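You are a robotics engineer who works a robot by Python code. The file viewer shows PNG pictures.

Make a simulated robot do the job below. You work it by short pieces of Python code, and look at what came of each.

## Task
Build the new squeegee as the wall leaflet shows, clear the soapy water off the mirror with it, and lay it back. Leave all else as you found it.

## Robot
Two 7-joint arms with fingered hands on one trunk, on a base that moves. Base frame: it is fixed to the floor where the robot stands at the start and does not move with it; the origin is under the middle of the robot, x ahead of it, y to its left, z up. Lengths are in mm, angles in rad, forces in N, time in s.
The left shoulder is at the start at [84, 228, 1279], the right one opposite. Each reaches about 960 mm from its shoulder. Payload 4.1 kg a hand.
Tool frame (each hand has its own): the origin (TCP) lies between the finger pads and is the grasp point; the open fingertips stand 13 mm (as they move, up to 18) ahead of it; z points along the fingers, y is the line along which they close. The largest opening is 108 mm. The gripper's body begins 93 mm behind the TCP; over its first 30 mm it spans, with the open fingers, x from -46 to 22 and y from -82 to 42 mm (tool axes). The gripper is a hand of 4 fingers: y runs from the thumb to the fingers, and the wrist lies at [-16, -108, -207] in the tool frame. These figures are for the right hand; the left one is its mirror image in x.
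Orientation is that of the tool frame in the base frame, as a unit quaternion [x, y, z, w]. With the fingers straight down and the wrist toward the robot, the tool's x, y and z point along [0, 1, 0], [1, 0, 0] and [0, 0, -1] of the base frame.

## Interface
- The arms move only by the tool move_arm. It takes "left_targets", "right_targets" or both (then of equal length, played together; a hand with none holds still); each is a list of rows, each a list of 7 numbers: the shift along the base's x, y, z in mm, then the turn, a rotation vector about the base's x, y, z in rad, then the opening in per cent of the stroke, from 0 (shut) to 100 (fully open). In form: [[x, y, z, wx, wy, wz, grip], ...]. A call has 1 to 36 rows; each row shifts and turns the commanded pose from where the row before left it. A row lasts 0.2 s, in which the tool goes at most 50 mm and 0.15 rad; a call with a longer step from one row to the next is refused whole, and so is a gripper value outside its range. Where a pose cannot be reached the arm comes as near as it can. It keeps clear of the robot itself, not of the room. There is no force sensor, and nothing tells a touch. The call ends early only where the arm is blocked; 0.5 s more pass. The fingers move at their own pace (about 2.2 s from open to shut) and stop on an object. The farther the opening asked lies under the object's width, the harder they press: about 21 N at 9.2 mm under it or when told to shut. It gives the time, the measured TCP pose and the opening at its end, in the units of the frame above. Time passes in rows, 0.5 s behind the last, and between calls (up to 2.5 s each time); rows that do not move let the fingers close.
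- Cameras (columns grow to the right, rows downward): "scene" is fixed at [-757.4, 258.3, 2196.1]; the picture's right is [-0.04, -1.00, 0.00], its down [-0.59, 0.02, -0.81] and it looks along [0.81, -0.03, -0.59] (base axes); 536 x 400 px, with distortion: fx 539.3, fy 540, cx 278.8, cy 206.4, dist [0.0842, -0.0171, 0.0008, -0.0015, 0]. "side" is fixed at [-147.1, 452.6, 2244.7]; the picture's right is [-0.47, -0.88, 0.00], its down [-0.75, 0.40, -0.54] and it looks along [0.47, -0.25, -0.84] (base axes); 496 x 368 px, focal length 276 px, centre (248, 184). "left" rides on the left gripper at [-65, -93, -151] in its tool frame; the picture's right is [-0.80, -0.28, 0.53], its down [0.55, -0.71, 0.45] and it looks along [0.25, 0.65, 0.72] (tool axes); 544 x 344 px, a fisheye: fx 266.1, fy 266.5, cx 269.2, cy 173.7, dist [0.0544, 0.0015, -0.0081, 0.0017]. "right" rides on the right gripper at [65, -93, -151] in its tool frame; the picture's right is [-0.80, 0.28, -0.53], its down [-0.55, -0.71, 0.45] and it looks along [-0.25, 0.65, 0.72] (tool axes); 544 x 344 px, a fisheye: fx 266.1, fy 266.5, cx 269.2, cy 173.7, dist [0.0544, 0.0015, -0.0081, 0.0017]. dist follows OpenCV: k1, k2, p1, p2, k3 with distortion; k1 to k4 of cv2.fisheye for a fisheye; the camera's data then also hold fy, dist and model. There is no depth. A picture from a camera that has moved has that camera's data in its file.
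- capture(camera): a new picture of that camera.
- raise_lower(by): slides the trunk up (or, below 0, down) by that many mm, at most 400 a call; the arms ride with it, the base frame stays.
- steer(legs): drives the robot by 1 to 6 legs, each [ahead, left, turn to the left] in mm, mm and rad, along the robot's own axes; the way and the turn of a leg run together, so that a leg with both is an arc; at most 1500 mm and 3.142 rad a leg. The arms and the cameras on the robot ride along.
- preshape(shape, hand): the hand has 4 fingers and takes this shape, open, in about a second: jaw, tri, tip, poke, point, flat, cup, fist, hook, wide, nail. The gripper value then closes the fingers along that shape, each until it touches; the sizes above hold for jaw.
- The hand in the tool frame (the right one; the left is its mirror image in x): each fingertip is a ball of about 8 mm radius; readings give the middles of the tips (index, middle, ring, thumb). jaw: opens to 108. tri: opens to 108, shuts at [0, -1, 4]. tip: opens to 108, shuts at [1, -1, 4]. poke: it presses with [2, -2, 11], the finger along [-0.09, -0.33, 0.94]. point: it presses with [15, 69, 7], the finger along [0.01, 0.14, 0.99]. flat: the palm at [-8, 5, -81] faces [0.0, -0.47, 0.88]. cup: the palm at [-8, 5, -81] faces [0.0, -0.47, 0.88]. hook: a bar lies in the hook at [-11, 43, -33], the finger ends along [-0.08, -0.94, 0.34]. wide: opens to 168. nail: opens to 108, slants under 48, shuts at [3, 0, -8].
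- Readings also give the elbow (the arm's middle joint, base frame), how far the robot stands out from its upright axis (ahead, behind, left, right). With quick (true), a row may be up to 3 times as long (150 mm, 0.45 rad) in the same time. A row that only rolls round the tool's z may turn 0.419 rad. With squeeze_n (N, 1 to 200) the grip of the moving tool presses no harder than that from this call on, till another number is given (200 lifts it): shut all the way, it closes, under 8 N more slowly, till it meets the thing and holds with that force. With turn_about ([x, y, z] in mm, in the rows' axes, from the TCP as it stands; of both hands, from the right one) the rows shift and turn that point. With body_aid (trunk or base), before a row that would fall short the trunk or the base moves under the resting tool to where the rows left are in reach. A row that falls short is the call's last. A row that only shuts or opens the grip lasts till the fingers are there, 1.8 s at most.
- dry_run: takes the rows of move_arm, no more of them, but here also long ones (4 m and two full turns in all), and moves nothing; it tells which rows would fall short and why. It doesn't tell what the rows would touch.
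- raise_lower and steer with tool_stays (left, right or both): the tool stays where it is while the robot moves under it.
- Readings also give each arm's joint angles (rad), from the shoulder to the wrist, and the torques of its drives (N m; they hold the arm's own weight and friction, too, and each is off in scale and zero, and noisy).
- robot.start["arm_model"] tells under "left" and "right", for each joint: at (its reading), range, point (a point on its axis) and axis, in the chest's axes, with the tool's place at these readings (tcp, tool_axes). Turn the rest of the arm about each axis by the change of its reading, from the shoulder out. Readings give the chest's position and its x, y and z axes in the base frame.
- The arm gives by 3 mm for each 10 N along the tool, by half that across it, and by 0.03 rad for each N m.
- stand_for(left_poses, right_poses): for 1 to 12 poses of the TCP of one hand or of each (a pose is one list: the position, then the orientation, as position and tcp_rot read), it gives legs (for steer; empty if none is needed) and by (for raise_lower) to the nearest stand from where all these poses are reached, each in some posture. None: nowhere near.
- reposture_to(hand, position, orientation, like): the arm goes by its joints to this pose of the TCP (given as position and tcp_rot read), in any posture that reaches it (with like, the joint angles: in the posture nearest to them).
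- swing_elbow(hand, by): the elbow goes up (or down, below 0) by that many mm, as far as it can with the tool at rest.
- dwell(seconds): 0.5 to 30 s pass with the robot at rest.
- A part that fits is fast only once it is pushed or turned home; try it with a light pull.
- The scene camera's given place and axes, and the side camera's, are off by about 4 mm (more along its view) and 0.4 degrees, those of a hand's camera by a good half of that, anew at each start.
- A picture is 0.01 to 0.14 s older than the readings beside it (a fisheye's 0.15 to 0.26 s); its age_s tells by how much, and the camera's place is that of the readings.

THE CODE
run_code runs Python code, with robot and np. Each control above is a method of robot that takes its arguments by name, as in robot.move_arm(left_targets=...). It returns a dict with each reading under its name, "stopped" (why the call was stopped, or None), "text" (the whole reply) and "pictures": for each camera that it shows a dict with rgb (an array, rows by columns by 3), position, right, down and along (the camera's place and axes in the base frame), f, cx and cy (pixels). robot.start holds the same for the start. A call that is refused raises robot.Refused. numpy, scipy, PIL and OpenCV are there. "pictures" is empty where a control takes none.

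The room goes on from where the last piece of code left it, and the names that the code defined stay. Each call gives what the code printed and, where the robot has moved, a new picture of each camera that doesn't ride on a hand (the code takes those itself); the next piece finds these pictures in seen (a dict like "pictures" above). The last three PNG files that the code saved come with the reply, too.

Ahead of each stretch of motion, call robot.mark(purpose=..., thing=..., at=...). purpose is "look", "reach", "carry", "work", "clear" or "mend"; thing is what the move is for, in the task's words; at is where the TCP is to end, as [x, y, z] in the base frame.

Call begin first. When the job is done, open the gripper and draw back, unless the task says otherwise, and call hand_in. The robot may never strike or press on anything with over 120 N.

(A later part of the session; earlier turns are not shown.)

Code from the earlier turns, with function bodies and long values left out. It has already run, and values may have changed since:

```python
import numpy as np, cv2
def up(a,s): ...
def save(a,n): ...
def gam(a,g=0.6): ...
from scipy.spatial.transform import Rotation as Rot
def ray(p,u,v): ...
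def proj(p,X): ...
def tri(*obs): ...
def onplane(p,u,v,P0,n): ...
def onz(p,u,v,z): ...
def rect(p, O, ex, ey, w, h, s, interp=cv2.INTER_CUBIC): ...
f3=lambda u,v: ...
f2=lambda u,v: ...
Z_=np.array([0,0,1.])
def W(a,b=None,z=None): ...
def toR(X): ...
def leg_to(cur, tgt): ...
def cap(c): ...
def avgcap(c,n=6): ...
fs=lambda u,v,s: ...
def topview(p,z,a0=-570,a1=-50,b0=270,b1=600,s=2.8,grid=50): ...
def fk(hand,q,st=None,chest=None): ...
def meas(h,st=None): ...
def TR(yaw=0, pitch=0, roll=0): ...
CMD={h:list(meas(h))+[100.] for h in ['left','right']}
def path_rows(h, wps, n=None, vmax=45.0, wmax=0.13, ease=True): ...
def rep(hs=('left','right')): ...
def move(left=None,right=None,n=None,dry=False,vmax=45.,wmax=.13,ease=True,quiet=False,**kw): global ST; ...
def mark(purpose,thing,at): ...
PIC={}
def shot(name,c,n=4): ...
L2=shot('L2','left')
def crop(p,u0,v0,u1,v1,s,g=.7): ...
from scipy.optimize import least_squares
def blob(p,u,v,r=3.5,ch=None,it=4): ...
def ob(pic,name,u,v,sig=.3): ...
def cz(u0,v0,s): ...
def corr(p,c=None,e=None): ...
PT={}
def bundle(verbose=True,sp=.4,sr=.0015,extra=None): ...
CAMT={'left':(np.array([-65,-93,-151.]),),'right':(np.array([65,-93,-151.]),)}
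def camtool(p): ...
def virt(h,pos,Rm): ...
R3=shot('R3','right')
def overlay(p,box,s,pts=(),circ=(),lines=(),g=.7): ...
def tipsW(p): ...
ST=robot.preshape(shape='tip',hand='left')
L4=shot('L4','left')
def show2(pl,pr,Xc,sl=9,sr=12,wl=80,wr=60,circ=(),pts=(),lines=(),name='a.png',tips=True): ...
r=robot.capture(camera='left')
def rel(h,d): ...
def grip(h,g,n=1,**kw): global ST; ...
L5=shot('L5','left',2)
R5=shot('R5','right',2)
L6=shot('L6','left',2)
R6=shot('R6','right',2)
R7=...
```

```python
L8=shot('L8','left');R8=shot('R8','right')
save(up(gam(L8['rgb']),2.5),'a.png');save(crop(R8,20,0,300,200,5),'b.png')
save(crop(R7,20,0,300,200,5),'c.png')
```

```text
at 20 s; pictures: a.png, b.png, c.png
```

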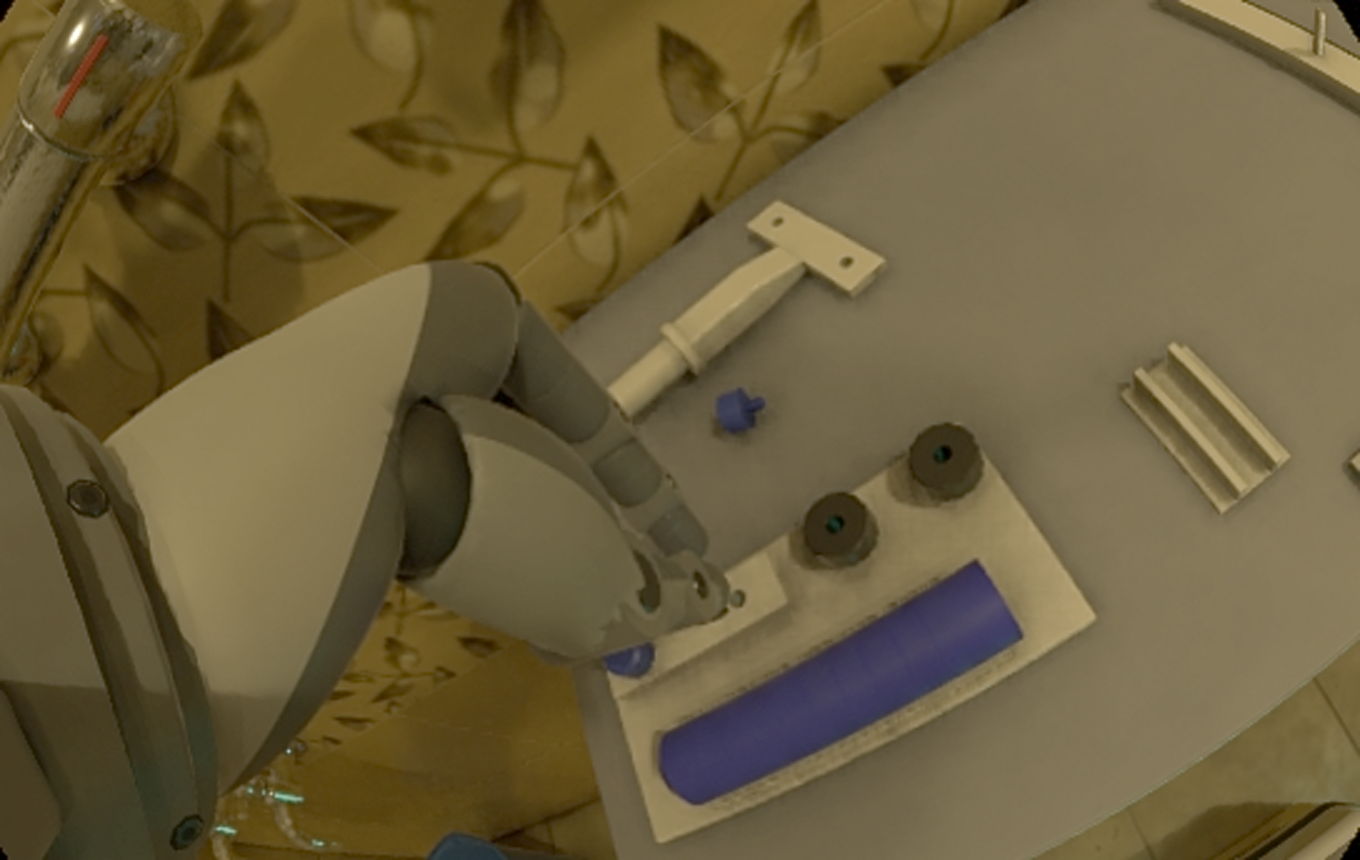

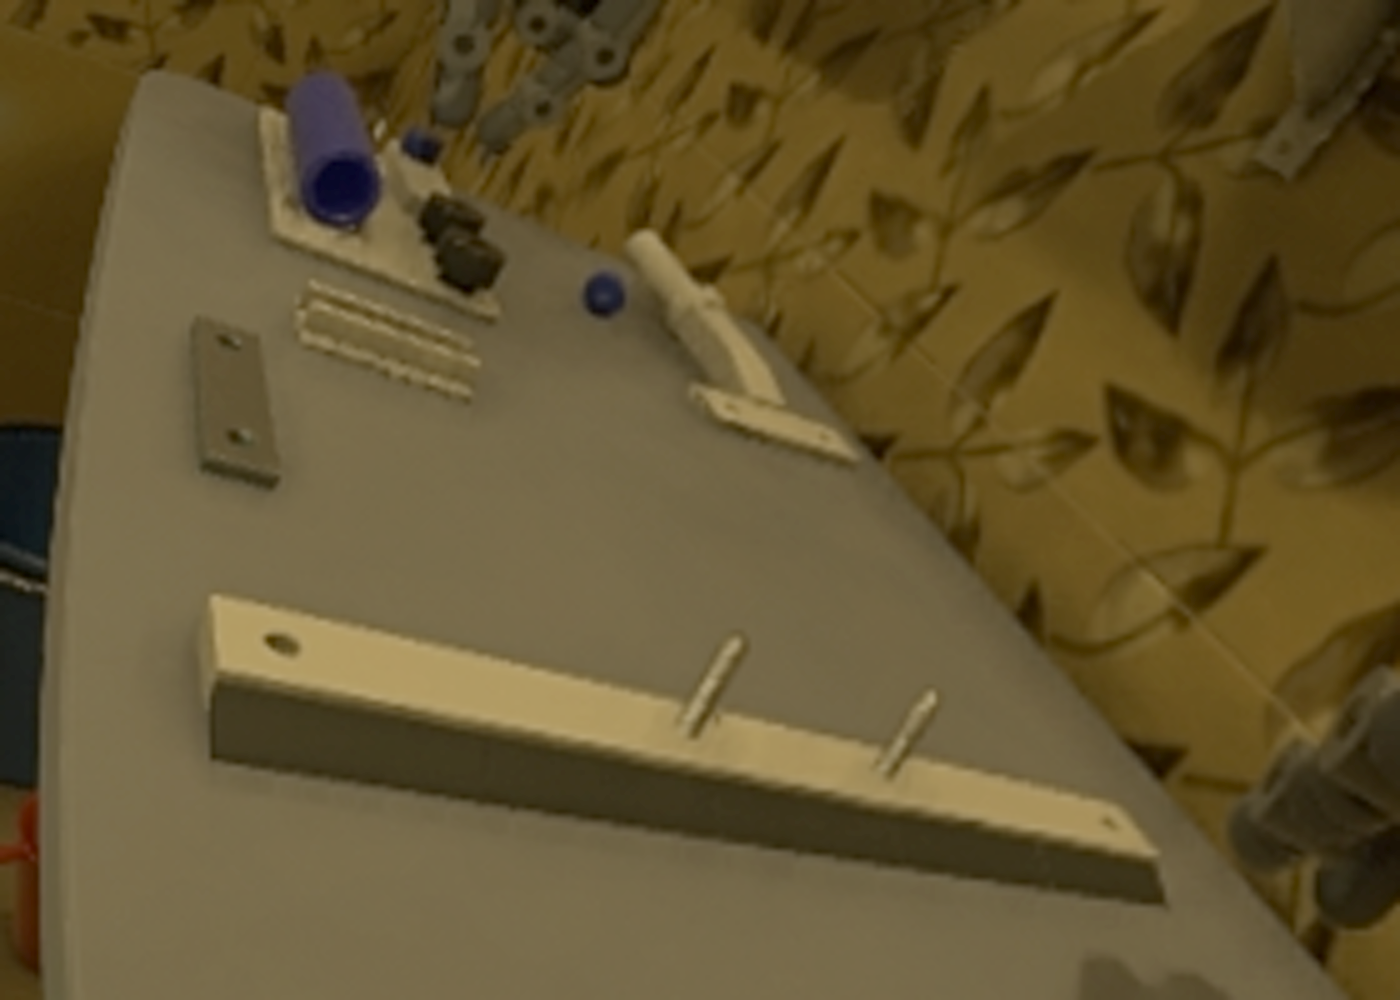

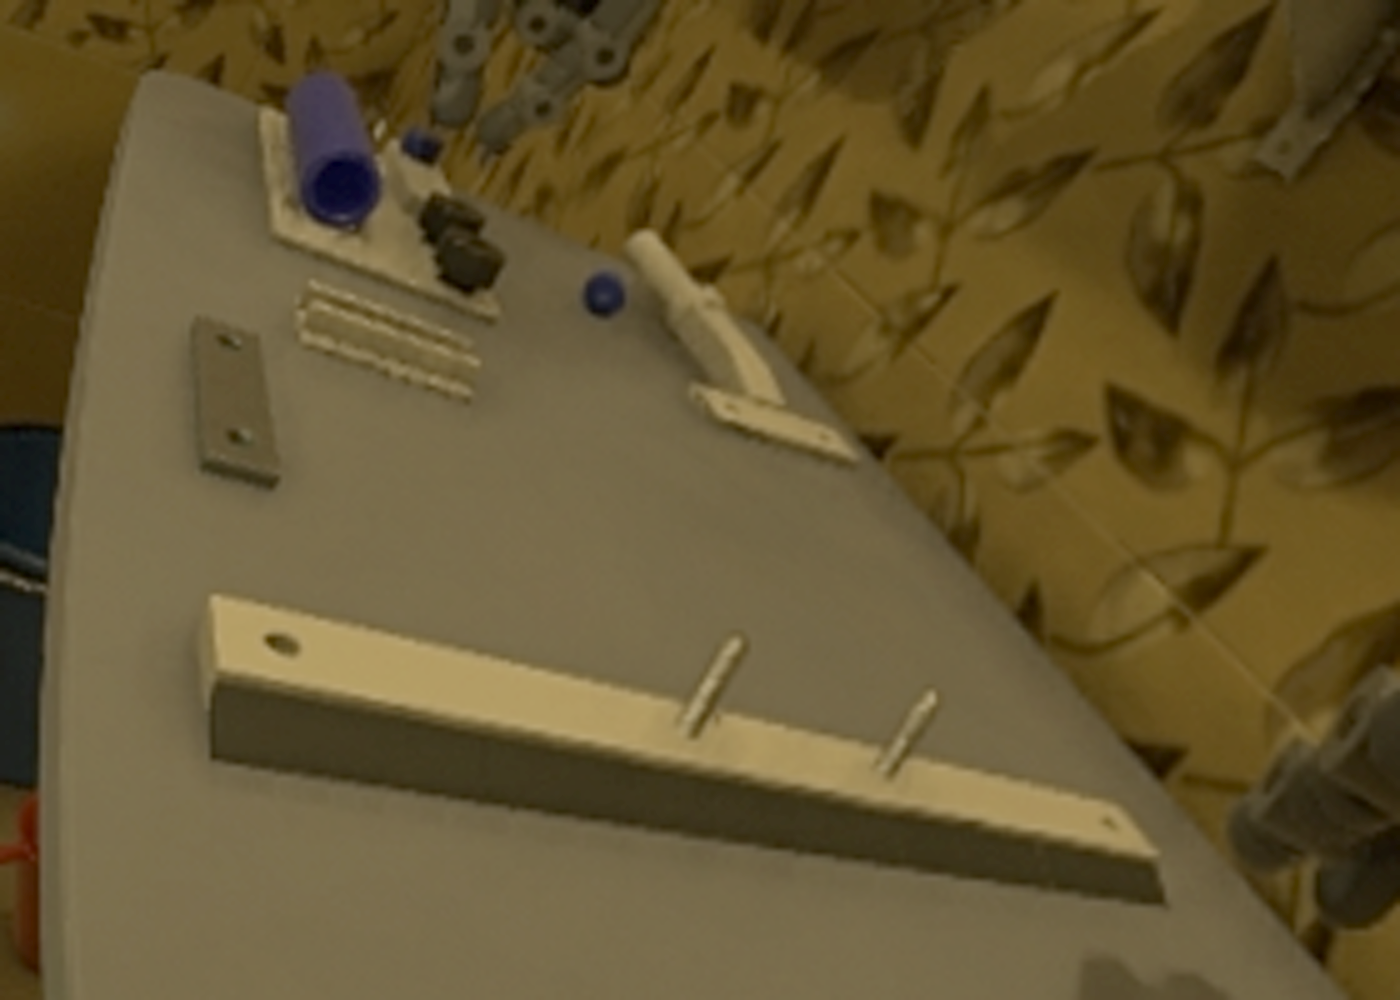

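```python
def upd_camt():
    for h in ('left','right'):
        seenp=[];c=[]
        for k,p in PIC.items():
            if p.get('hand')==h:
                key=tuple(np.round(np.r_[p['position'],p['tcp'][0]],1))
                if key in seenp: continue
                seenp.append(key);c.append(camtool(p))
        M=np.mean([x[1] for x in c],0);U,_,Vt=np.linalg.svd(M)
        CAMT[h]=(np.mean([x[0] for x in c],0),U@Vt)
        print(h,len(c),CAMT[h][0],np.std([x[0] for x in c],0),CAMT[h][1].T.round(4).tolist())
upd_camt()
def toolcam(p):
    # the picture as a camera in the tool frame
    q=dict(p);h=p['hand'];M=CAMT[h][1]
    q.update(position=CAMT[h][0],right=M[:,0],down=M[:,1],along=M[:,2]);q.pop('e',None);q=corr(q);q.pop('hand');return q
ims=[]
for k in ['L3','L4','L5','L6','L7']:
    p=PIC[k];q=toolcam(p);t=p['tips']
    ims.append(overlay(q,(240,180,305,265),7,pts=[t[0],t[3]],circ=[(t[0],6.5,None),(t[3],6.5,None)],g=.5))
    print(k,camtool(p)[0],t[[0,3]].tolist())
save(np.vstack([np.hstack(ims[:3]),np.hstack(ims[3:]+[ims[0]*0])]),'a.png')
q=toolcam(L5)
for z in (0,1,2): print(onplane(q,*cz(234,186,9)(362,375),[0,0,z],[0,0,1]))
save(np.hstack([crop(L8,270,140,320,190,14),crop(R8,120,35,170,85,14)]),'b.png')
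```

```text
left 8 [ -64.8  -92.2 -152. ] [0.8 0.5 0.6] [[-0.7973, -0.283, 0.5332], [0.5496, -0.7055, 0.4474], [0.2496, 0.6497, 0.718]]
right 7 [  64.3  -93.6 -152. ] [0.2 0.3 0.7] [[-0.798, 0.2827, -0.5322], [-0.5494, -0.7042, 0.4497], [-0.2476, 0.6513, 0.7173]]
L3 [ -65.6  -92.5 -152.2] [[-0.7, 22.9, -7.5], [0.8, -24.0, -9.4]]
L4 [ -65.4  -91.9 -151.8] [[-0.8, 17.4, 3.3], [1.9, -19.5, 3.6]]
L5 [ -63.8  -92.9 -152.7] [[-0.8, 17.4, 3.3], [1.9, -19.5, 3.6]]
L6 [ -63.8  -92.9 -152.7] [[-0.5, 12.8, 3.9], [0.1, -13.6, 2.5]]
L7 [ -64.8  -91.5 -150.9] [[-0.9, 9.7, 3.6], [-1.1, -8.6, 2.5]]
[ 1.8 -1.3  0. ]
[ 2.2 -0.7  1. ]
[ 2.6 -0.   2. ]
at 20 s; pictures: a.png, b.png
```

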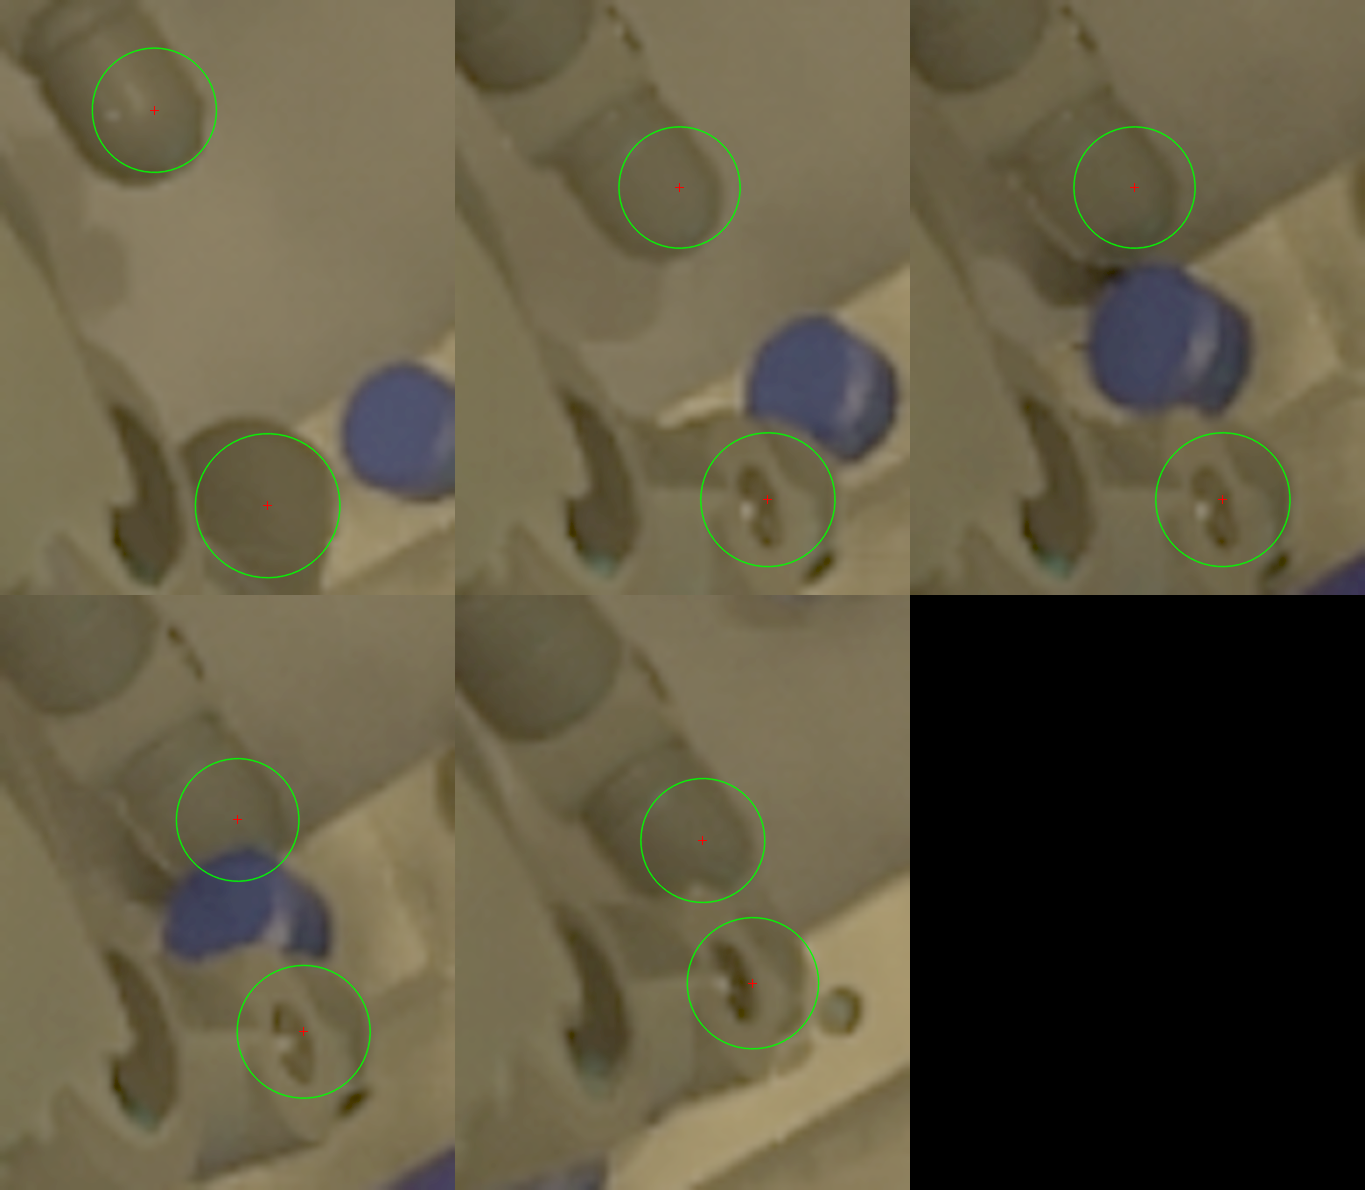

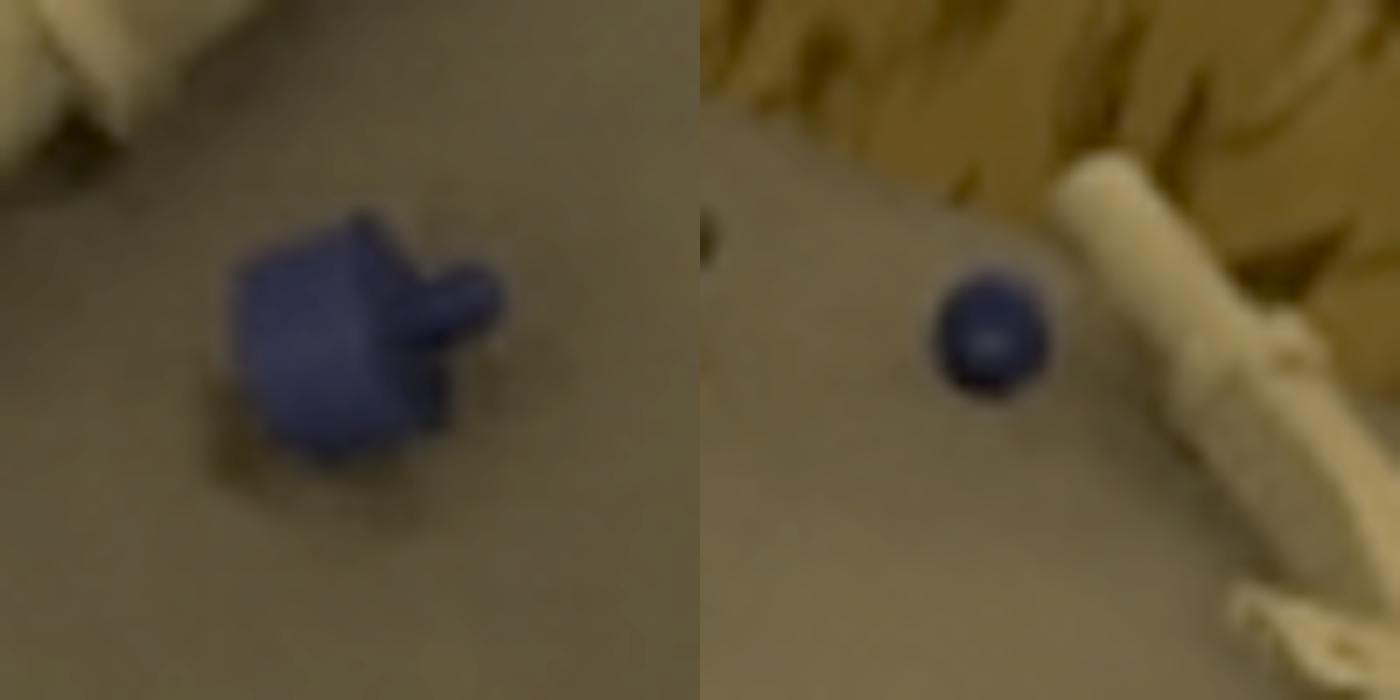

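```python
def loc(p,obs,sp=.8,sr=.003,verbose=True):
    # refine a picture's pose from known marks: obs {name:(u,v)}
    se=np.r_[[sp]*3,[sr]*3];ks=list(obs);X=np.array([PT[k] for k in ks]);o=np.array([obs[k][:2] for k in ks])
    f=lambda e:np.r_[e/se,((proj(corr(p,None,e),X)-o)/.3).ravel()]
    s=least_squares(f,np.zeros(6),x_scale=se,loss='soft_l1');p['e']=s.x
    if verbose: print('loc',toR(s.x[:3]),1e3*toR(s.x[3:]),'res',(s.fun[6:]*.3).round(1))
def auto(p,names,r=3.5):
    q=corr(p);o={}
    for k in names:
        uv=proj(q,PT[k])
        if 6<uv[0]<538 and 6<uv[1]<338: o[k]=blob(p,*uv,r=r,it=6)
    return o
o=auto(L8,['n1','n2']);o.update(auto(L8,['nutA','nutB'],4.2));print(o);loc(L8,o)
for k in ['R4','R5','R6','R7','R8']: 
    p=PIC[k];q=corr(R3);p0=dict(R3)
print(toR(R8['position']),toR(R3['position']),np.abs(R8['rgb'][110:190,50:265].astype(int)-R3['rgb'][110:190,50:265]).mean())
RV=corr(R3)   # the right camera has not moved
def samecam(p,ref):
    q=dict(p)
    for k in ('position','right','down','along','tcp','e'): q[k]=ref[k]
    return q
q=corr(L8);c1=cz(270,140,14);c2=cz(70,35,14)
for nm,a,b in [('tip',(490,292),(992,343)),('head',(332,338),(992,333))]:
    X,e=tri((q,*c1(*a)),(RV,*c2(*b)));print(nm,toR(X),e,toR(onz(q,*c1(*a),807.4)))
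def pinmodel(C,ax,r=7.3,h=8.5,l=8):
    ax=ax/np.linalg.norm(ax)
    return [(C-ax*h/2,r,ax),(C+ax*h/2,r,ax),(C+ax*(h/2+l-1),2,ax)]
C=onz(q,*c1(335,337),807.4);T=onz(q,*c1(490,292),807.4);print(toR(C),toR(T),np.degrees(np.arctan2(*toR(T-C)[[1,0]])),np.linalg.norm(T-C))
save(overlay(L8,(270,140,320,190),14,circ=pinmodel(C,T-C)),'a.png')
save(topview(L8,812,-540,-360,400,580,s=6,grid=10),'b.png')
```

```text
{'n1': (310.69005140610824, 88.27910492893861), 'n2': (338.23587760591795, 104.3752521856086), 'nutA': (377.25412319084484, 181.0955907101986), 'nutB': (333.82061647296615, 209.4578069732188)}
loc [1.4 0.8 0.5] [ 1.6 -1.1 -0.8] res [-0.  -0.   0.  -0.1 -0.1  0.1  0.1 -0.1]
[ 17.6 267.2 915.3] [ 17.6 267.2 915.2] 2.65296511627907
tip [-445.1  462.5  808.9] [0.4, 0.4] [-445.3  463.3  807.4]
head [-456.3  467.1  807.9] [0.3, 0.3] [-456.3  467.8  807.4]
[-456.1  467.7  807.4] [-445.3  463.3  807.4] -22.202144697749834 11.650220666844397
at 20 s; pictures: a.png, b.png
```

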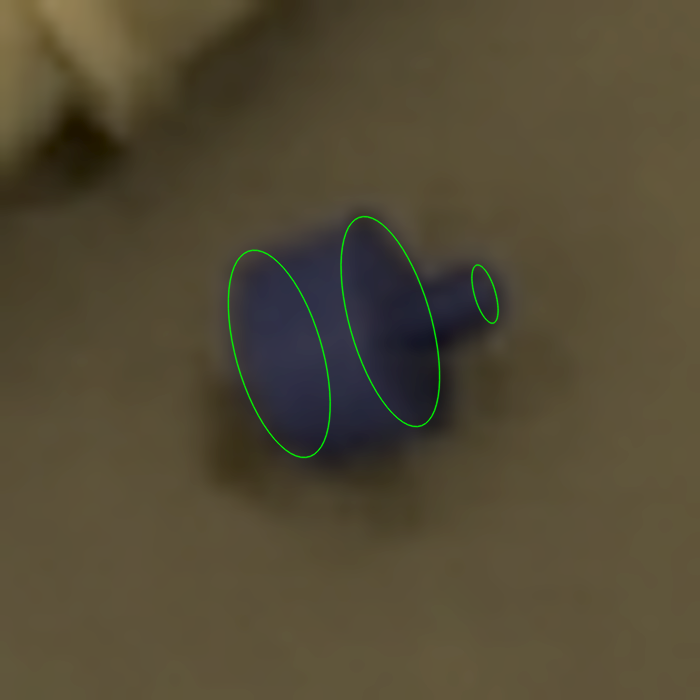

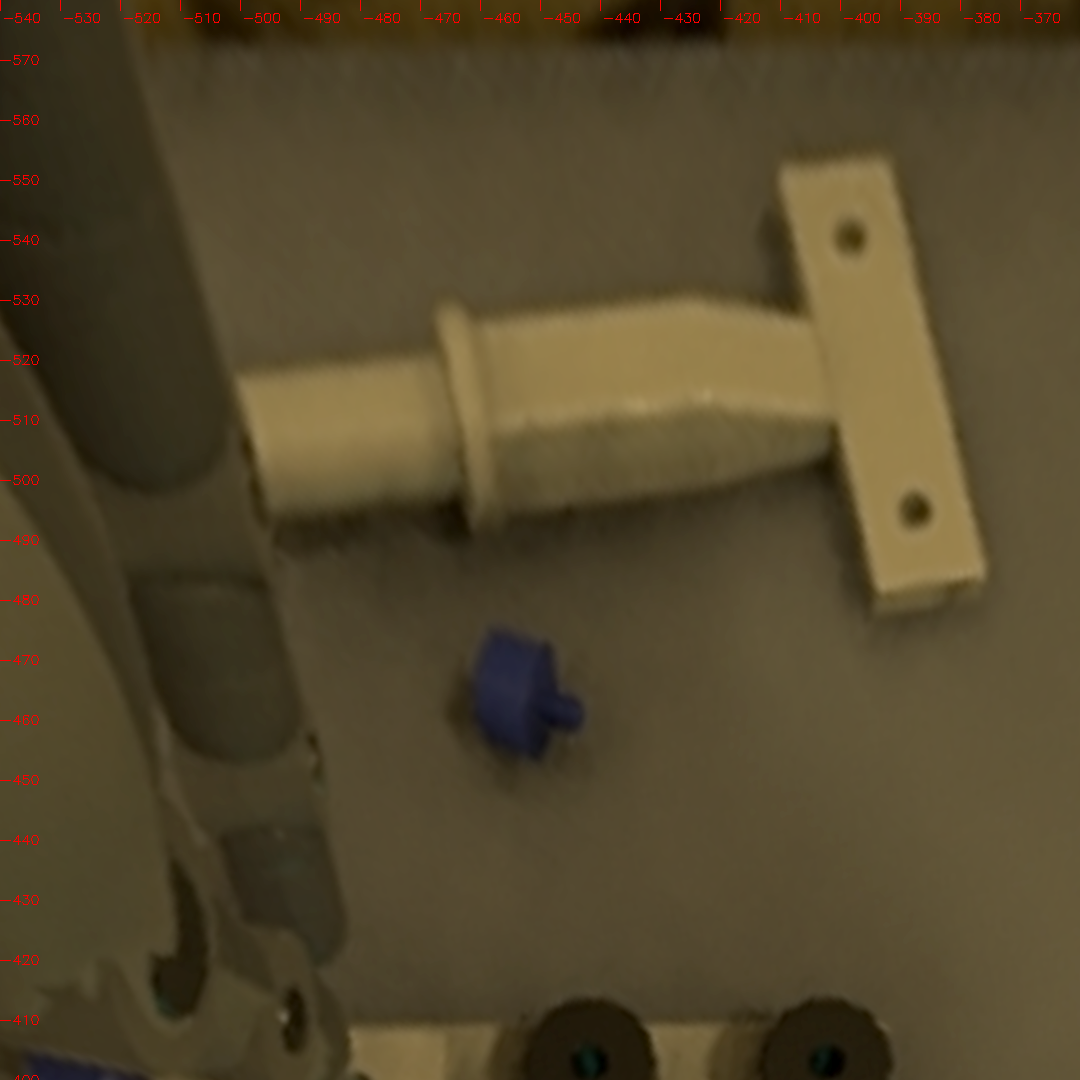

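```python
save(np.hstack([crop(R8,215,270,295,344,9,.5),crop(L2,240,270,320,344,9,.5)]),'a.png')
save(np.hstack([crop(R8,255,125,335,199,9,.5),crop(L2,200,120,280,194,9,.5)]),'b.png')
save(np.hstack([crop(R8,95,0,160,45,11,.5),crop(R3,95,0,160,45,11,.5)]),'c.png')
```

```text
at 20 s; pictures: a.png, b.png, c.png
```

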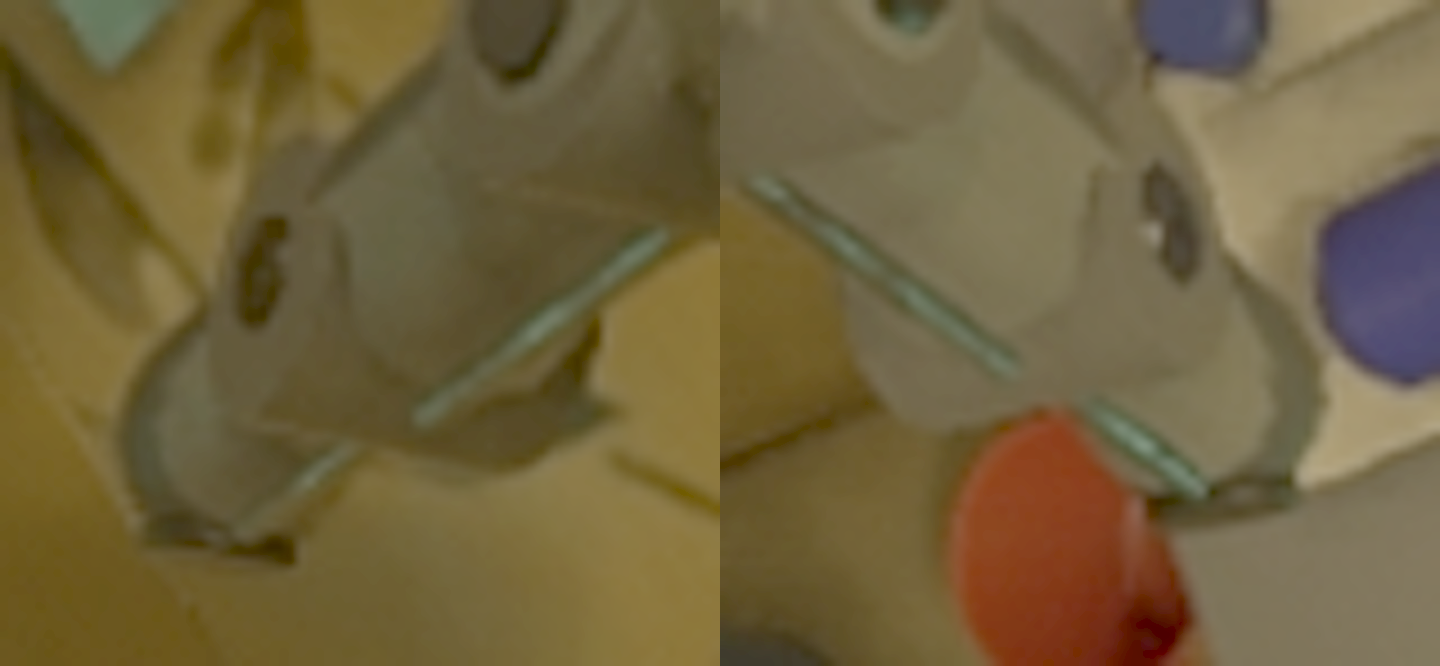

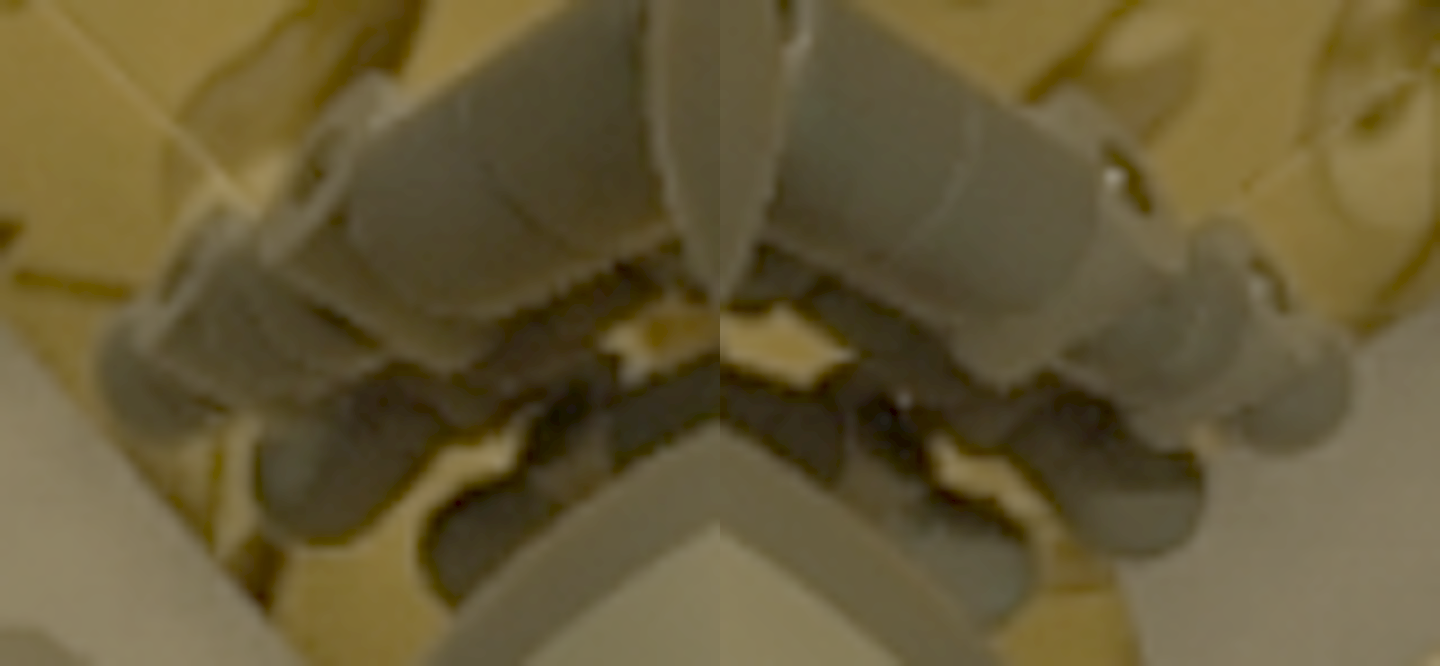

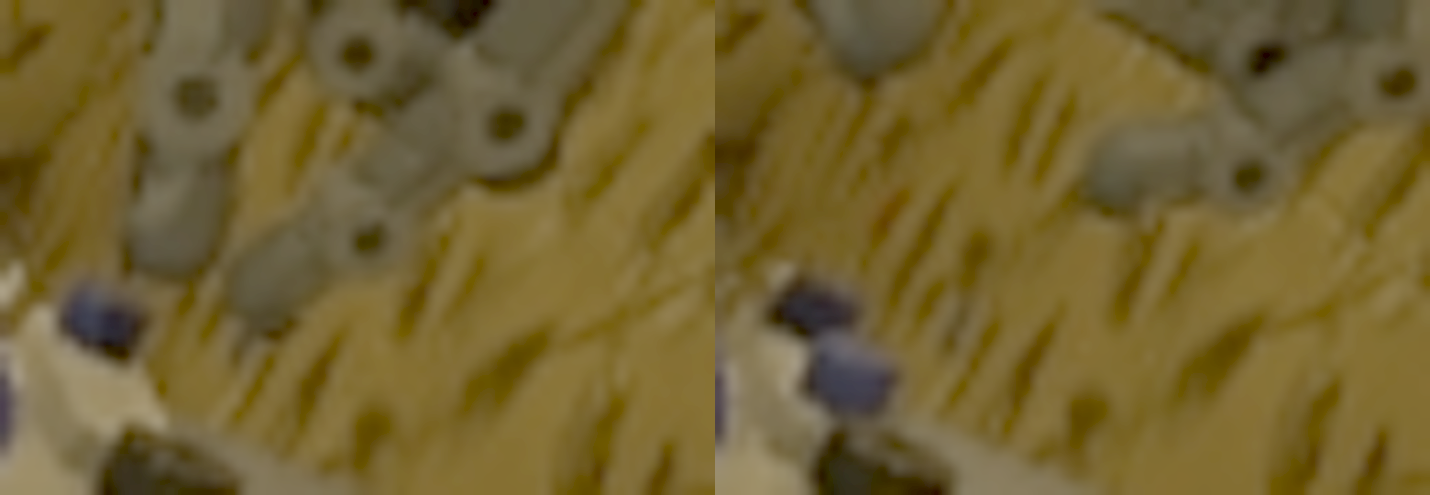

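```python
q=corr(L8)
uv=blob(L8,*fs(737,598,2.5),r=4);print(uv)
for z in (810,811,812,813): print(z,toR(onz(q,*fs(737,598,2.5),z)))
mark('reach','second blue pin',PT['pinB']-[0,0,9])
ST=robot.preshape(shape='nail',hand='left')
move([(W(-505,397,850),TR(-20),21),(W(-523.4,396.3,836),TR(-40),21)],n=10,squeeze_n=5)
L9=shot('L9','left');R9=shot('R9','right')
show2(L9,R9,PT['pinB']+[0,0,8],circ=[(PT['pinB'],7.3,Z_)],name='a.png')
save(up(gam(L9['rgb']),2.5),'b.png')
print(toR(tipsW(L9)))
```

```text
(294.6098238120662, 239.02338494394021)
810 [-482.2  398.3  810. ]
811 [-481.9  397.8  811. ]
812 [-481.5  397.3  812. ]
813 [-481.2  396.8  813. ]
rows 10 clock 22.9
left pos [-524.1  396.3  836.1] err [-0.7 -0.   0.1] rot err mrad [0.3 2.  4.1] gap 23.4 elbow [-817.6  193.4 1274.1] q [1.351, 1.152, -2.173, 1.967, -0.126, -0.328, 1.73]
   tips [[-2.1, 19.9, -8.7], [9.3, -3.7, -51.5], [26.9, -7.7, -59.0], [0.2, -20.0, -8.7]] tq [18.42, 7.24, 6.72, 0.53, -0.14, 0.01, 0.1]
box left (239, 186, 9)
box right (77, 0, 12)
[[-509.7  410.2  844.8]
 [-533.5  399.4  887.6]
 [-549.5  407.6  895.2]
 [-537.   381.1  844.8]]
at 23 s; pictures: scene, side, a.png, b.png
```

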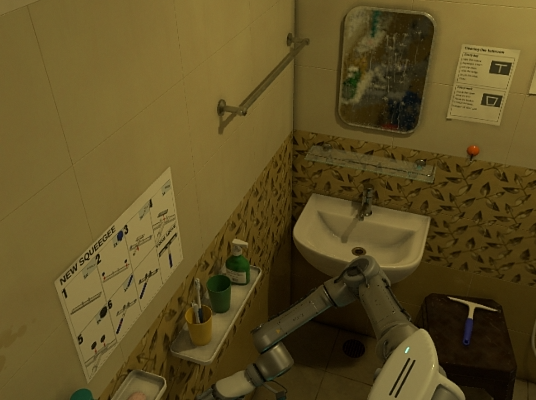

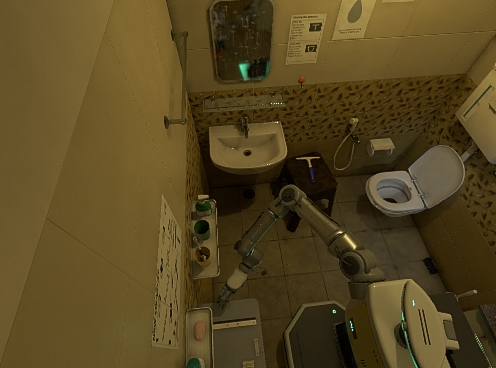

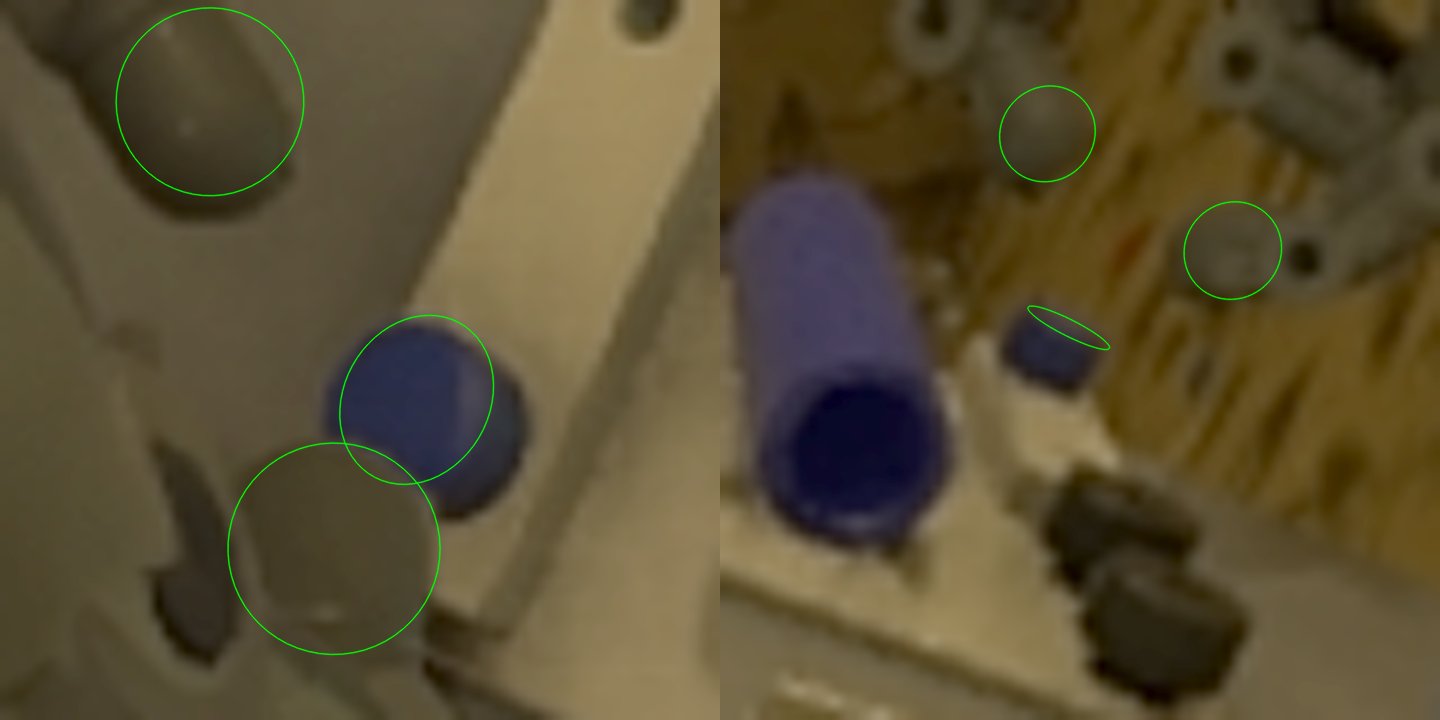

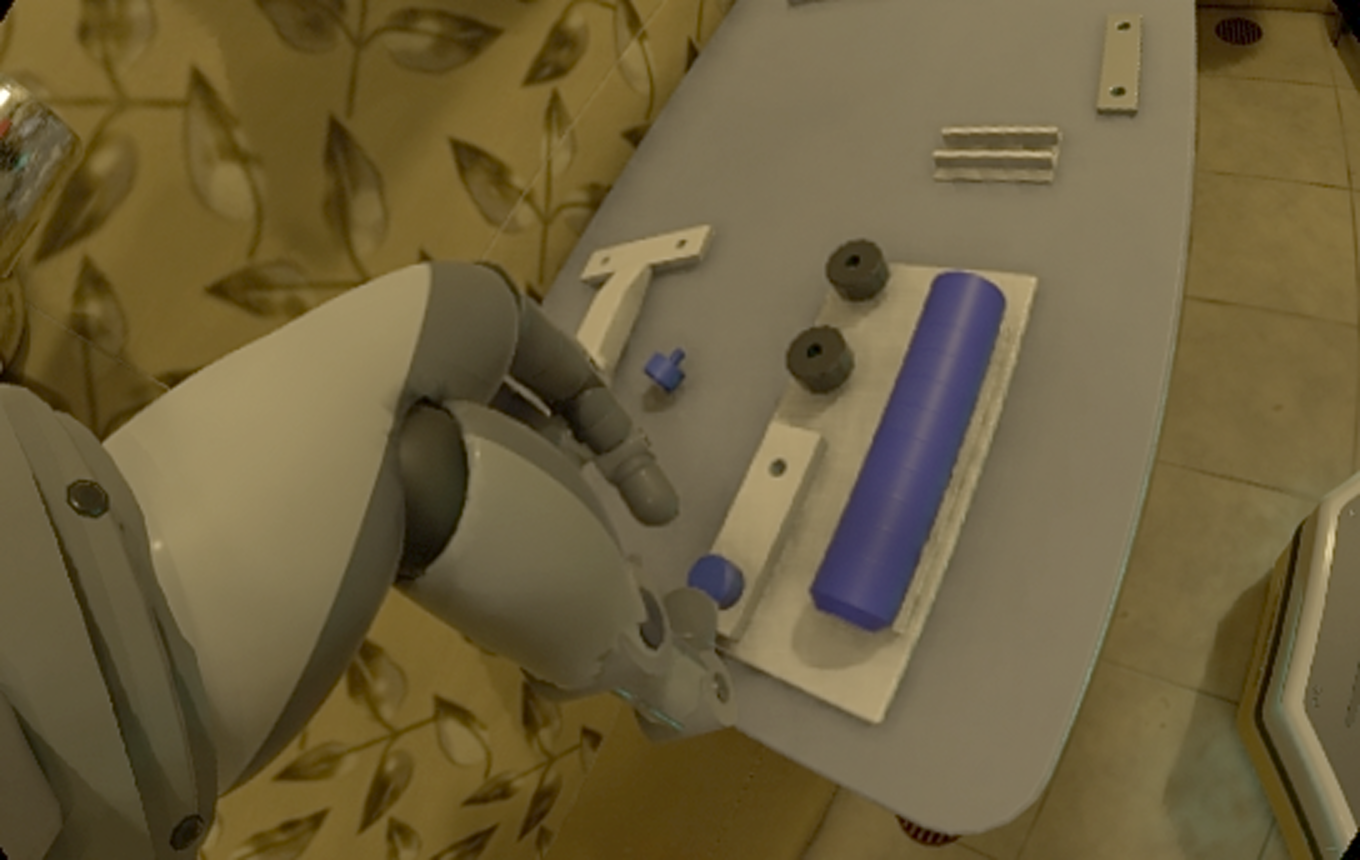

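```python
for k,uv in auto(L8,['n1','n2']).items(): ob('L8',k,*uv,.3)
ob('L8','nutA',*fs(942,454,2.5),.4);ob('L8','nutB',*fs(835,524,2.5),.4)
ob('L8','blkA',*blob(L8,*fs(737,598,2.5),r=4),.3)
ob('L8','trayNR',*fs(1096,617,2.5),.7)
for k,uv in {'n1':(605,260),'n2':(681,243),'p1':(1118,91),'p2':(1123,26),'blkA':(778,467)}.items(): ob('L9',k,*blob(L9,*fs(*uv,2.5),r=4 if k=='blkA' else 3.2),.3)
ob('L9','nutA',*blob(L9,*fs(853,261,2.5),r=3.2),.4);ob('L9','nutB',*blob(L9,*fs(815,350,2.5),r=3.5),.4)
ob('L9','trayNR',*fs(1038,277,2.5),.7)
ob('L9','pinB',*cz(239,186,9)(402,405),.5)
ob('R3','pinB',*cz(77,0,12)(1064-720,331),.5)
ob('L9','blkNR',*fs(821,434,2.5),.6);ob('L3','blkNR',*cz(230,150,8)(728,757),.6)
bundle(sp=.6,sr=.002)
save(crop(L9,250,130,350,270,9,.6),'a.png')
```

```text
cost 36.0 n 145
CAL L [-0.8  0.8 -0.5 -4.  -2.2 -1.1] [1.1 1.3 1.3 2.2 2.3 2.2]
CAL R [ 1.6 -2.2  0.5 -1.7  1.3  1.5] [1.6 1.2 1.3 2.6 2.1 2.2]
L1 [-0.1 -0.3 -0.2 -1.7  0.3  1.5]
L2 [-0.7  0.2 -0.9  0.2  2.2 -0.5]
L3 [-0.2  0.2  0.2 -0.   0.2 -2.3]
L8 [ 1.   0.   0.4  0.3 -0.6 -0.6]
L9 [-0.1 -0.2  0.4 -0.3 -1.9  3. ]
R1 [ 0.2 -0.   0.3  1.5 -0.4  1.2]
R2 [-0.2  0.3 -0.6  0.2  1.4 -0.2]
R3 [ 0.2 -0.2  0.2 -1.3 -1.  -2.5]
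bFL [-178.6  533.   809.4] [1.2 1.1 1.6]
bFR [-157.8  532.9  809.2] [1.2 1.2 1.7]
bNL [-176.9  312.6  807.7] [1.2 1.  1.6]
bNR [-156.8  312.6  807.3] [1.2 1.  1.6]
blkA [-481.6  397.8  812.2] [1.  0.9 1.7]
blkNR [-466.9  387.9  811.7] [1.1 1.  1.9]
hF [-168.1  521.8  809.2] [1.  0.9 1.5]
hN [-167.   323.2  807.8] [1.1 0.9 1.5]
lipF [-146.6  532.1  802.4] [1.2 1.5 1.7]
lipN [-145.   312.7  800.6] [1.2 1.  1.6]
n1 [-398.8  546.9  807. ] [1.  0.9 1.5]
n2 [-387.5  500.1  807. ] [1.  0.8 1.5]
nFL [-411.7  558.   806.9] [1.1 1.6 2. ]
nFR [-392.5  561.8  806.2] [1.1 1.4 1.8]
nNL [-393.6  485.   808.3] [1.1 1.5 2.2]
nNR [-375.1  489.6  805.6] [1.2 1.4 2.1]
nutA [-403.3  398.6  819.6] [1.  0.8 1.6]
nutB [-441.4  398.6  819.5] [1.  0.8 1.6]
p1 [-293.   321.1  804.4] [1.  0.8 1.5]
p2 [-244.7  321.8  804.5] [1.1 0.8 1.5]
pinA [-480.9  397.   821.8] [1.  1.  1.9]
pinB [-523.4  397.9  820.9] [1.  1.  1.7]
sFbase [-168.2  446.6  808.6] [1.2 1.2 1.6]
sFtop [-168.3  446.6  829. ] [1.1 0.9 1.5]
sNbase [-167.   398.3  808.2] [1.2 1.2 1.6]
sNtop [-167.5  398.   829.1] [1.1 1.  1.5]
spig [-514.7  495.9  817.8] [1.8 3.3 3.7]
tabFL [-559.1  587.4  798.6] [2.  2.9 3.3]
tabFR [-62.9 589.2 800.9] [2.  1.7 2.6]
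trayFR [-391.6  412.5  805.1] [1.1 1.1 1.9]
trayNR [-391.7  337.8  804.3] [1.  0.9 1.8]
{}
at 23 s; pictures: a.png
```

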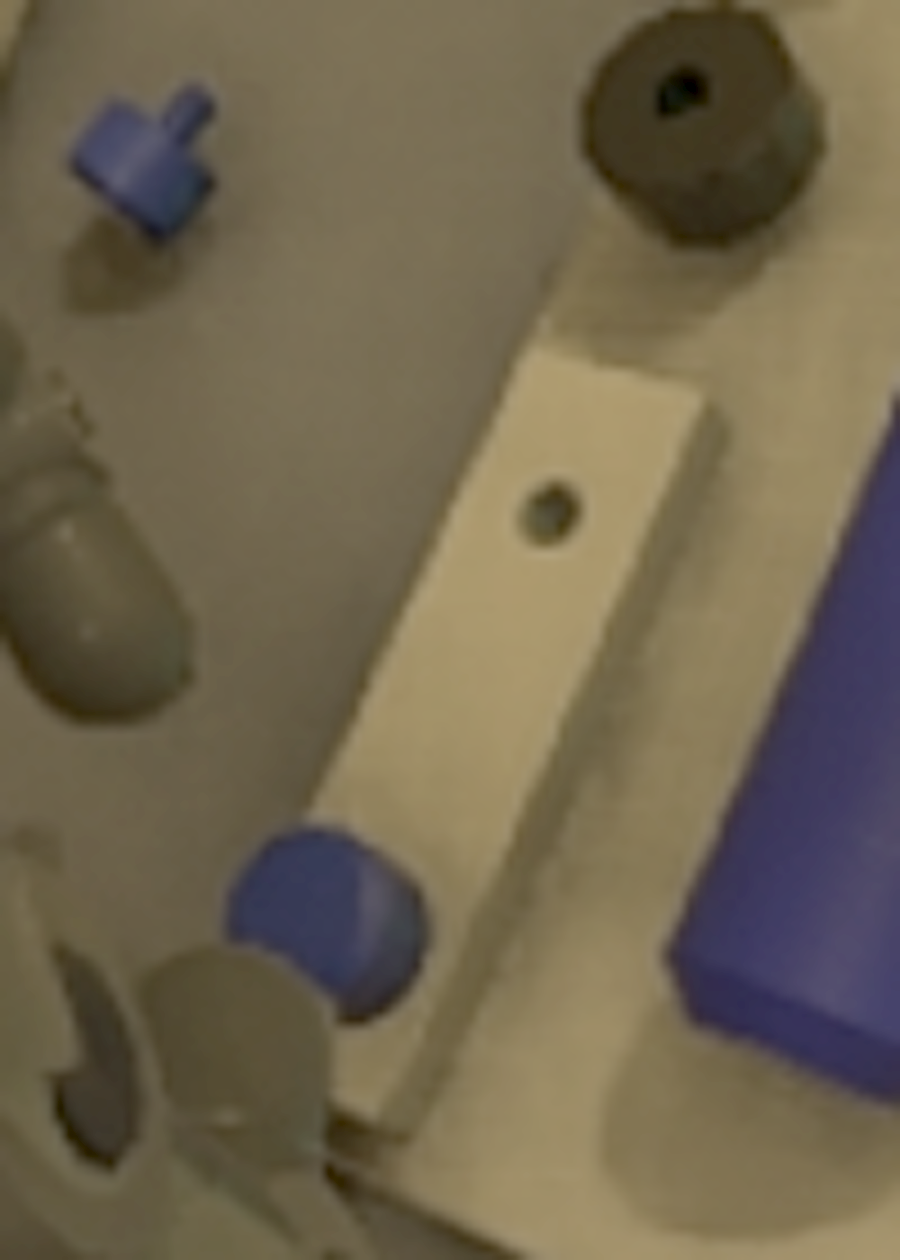

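```python
upd_camt()
q=toolcam(L9);c=cz(250,130,9)
zt=lambda q,uv,z:onplane(q,*uv,[0,0,z],[0,0,1])
print('index',zt(q,c(108,635),-8.7),'thumb',zt(q,c(235,1040),-8.7),L9['tips'][[0,3]])
def truetcp(p):
    q=corr(p);h=p['hand'];t=toolcam(p)
    M=np.stack([q['right'],q['down'],q['along']],1);Mt=np.stack([t['right'],t['down'],t['along']],1)
    Rm=M@Mt.T;return q['position']-Rm@t['position'],Rm
t,Rm=truetcp(L9);print(toR(t),1e3*toR(Rot.from_matrix(Rm@CMD['left'][1].T).as_rotvec()))
pb=Rm.T@(PT['pinB']-t);print('pin in tool',pb)
def cyl(C,r,h,ax=Z_): return [(C,r,ax),(C-ax*h,r,ax)]
save(overlay(L9,(255,190,320,260),14,circ=cyl(PT['pinB'],7,8.5)+[(t+Rm@L9['tips'][i],7,None) for i in (0,3)],g=.6),'a.png')
```

```text
left 9 [ -64.9  -92.2 -151.9] [0.8 0.5 0.6] [[-0.7974, -0.2829, 0.533], [0.5494, -0.7057, 0.4473], [0.2496, 0.6495, 0.7182]]
right 8 [  64.5  -93.6 -152.2] [0.4 0.3 0.8] [[-0.798, 0.2829, -0.5321], [-0.5494, -0.7043, 0.4496], [-0.2476, 0.6512, 0.7174]]
index [-0.3 19.5 -8.7] thumb [  0.6 -17.7  -8.7] [[ -2.1  19.9  -8.7]
 [  0.2 -20.   -8.7]]
[-523.5  395.7  835.7] [-1.1  0.7  8.5]
pin in tool [ 1.3  1.7 14.8]
at 23 s; pictures: a.png
```

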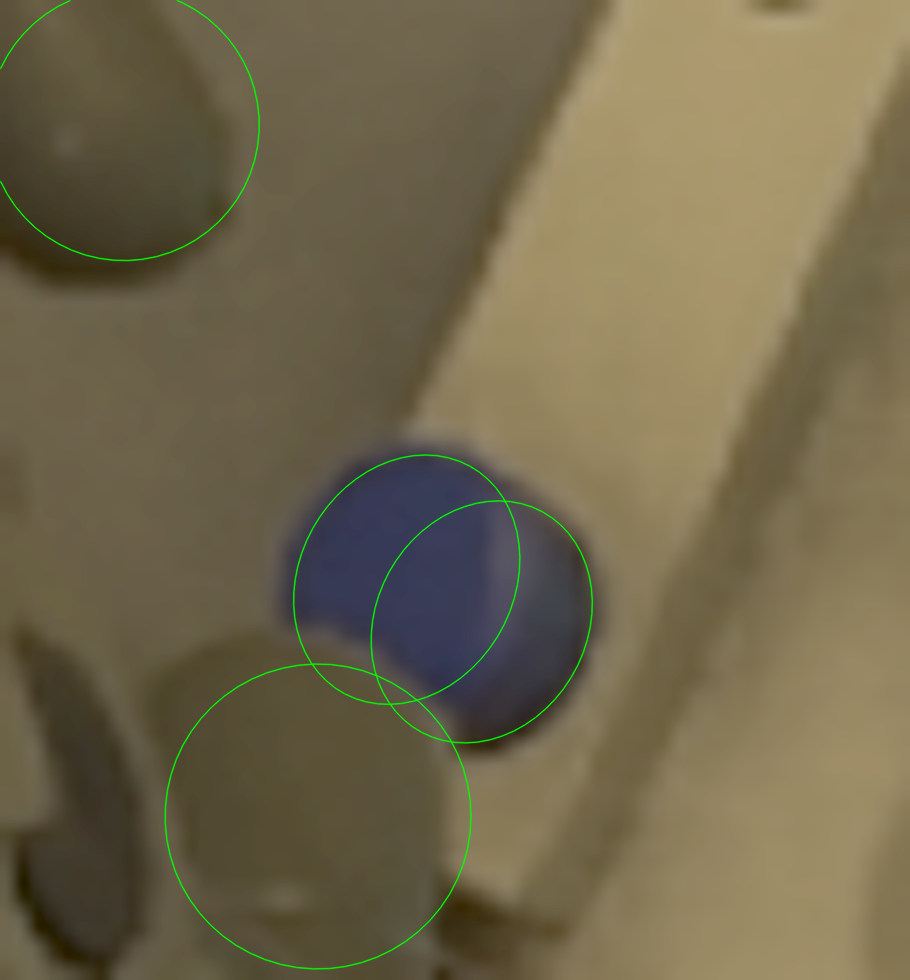

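```python
def relT(h,d,dz=0): return CMD[h][0]+CMD[h][1]@np.array(d,float)+[0,0,dz]
p1=relT('left',[2.1,1.4,0],-8);p2=p1.copy();p2[2]=812.5
move([(p1,None,21),(p2,None,21)],vmax=8)
L10=shot('L10','left',3);R10=shot('R10','right',3)
show2(L10,R10,PT['pinB'],circ=cyl(PT['pinB'],7.5,9),name='a.png',tips=False)
```

```text
rows 3 clock 23.9
left pos [-525.2  398.   812.3] err [-1.1 -0.7 -0.2] rot err mrad [-1.7  2.3  5.2] gap 23.3 elbow [-818.1  196.2 1249.3] q [1.278, 1.127, -2.128, 1.913, -0.148, -0.323, 1.726]
   tips [[-2.1, 19.9, -8.7], [9.3, -3.7, -51.5], [27.2, -8.0, -60.0], [0.2, -20.0, -8.7]] tq [18.19, 7.94, 6.94, 1.02, -0.3, -0.04, 0.12]
box left (229, 179, 9)
box right (75, 0, 12)
at 24 s; pictures: scene, side, a.png
```

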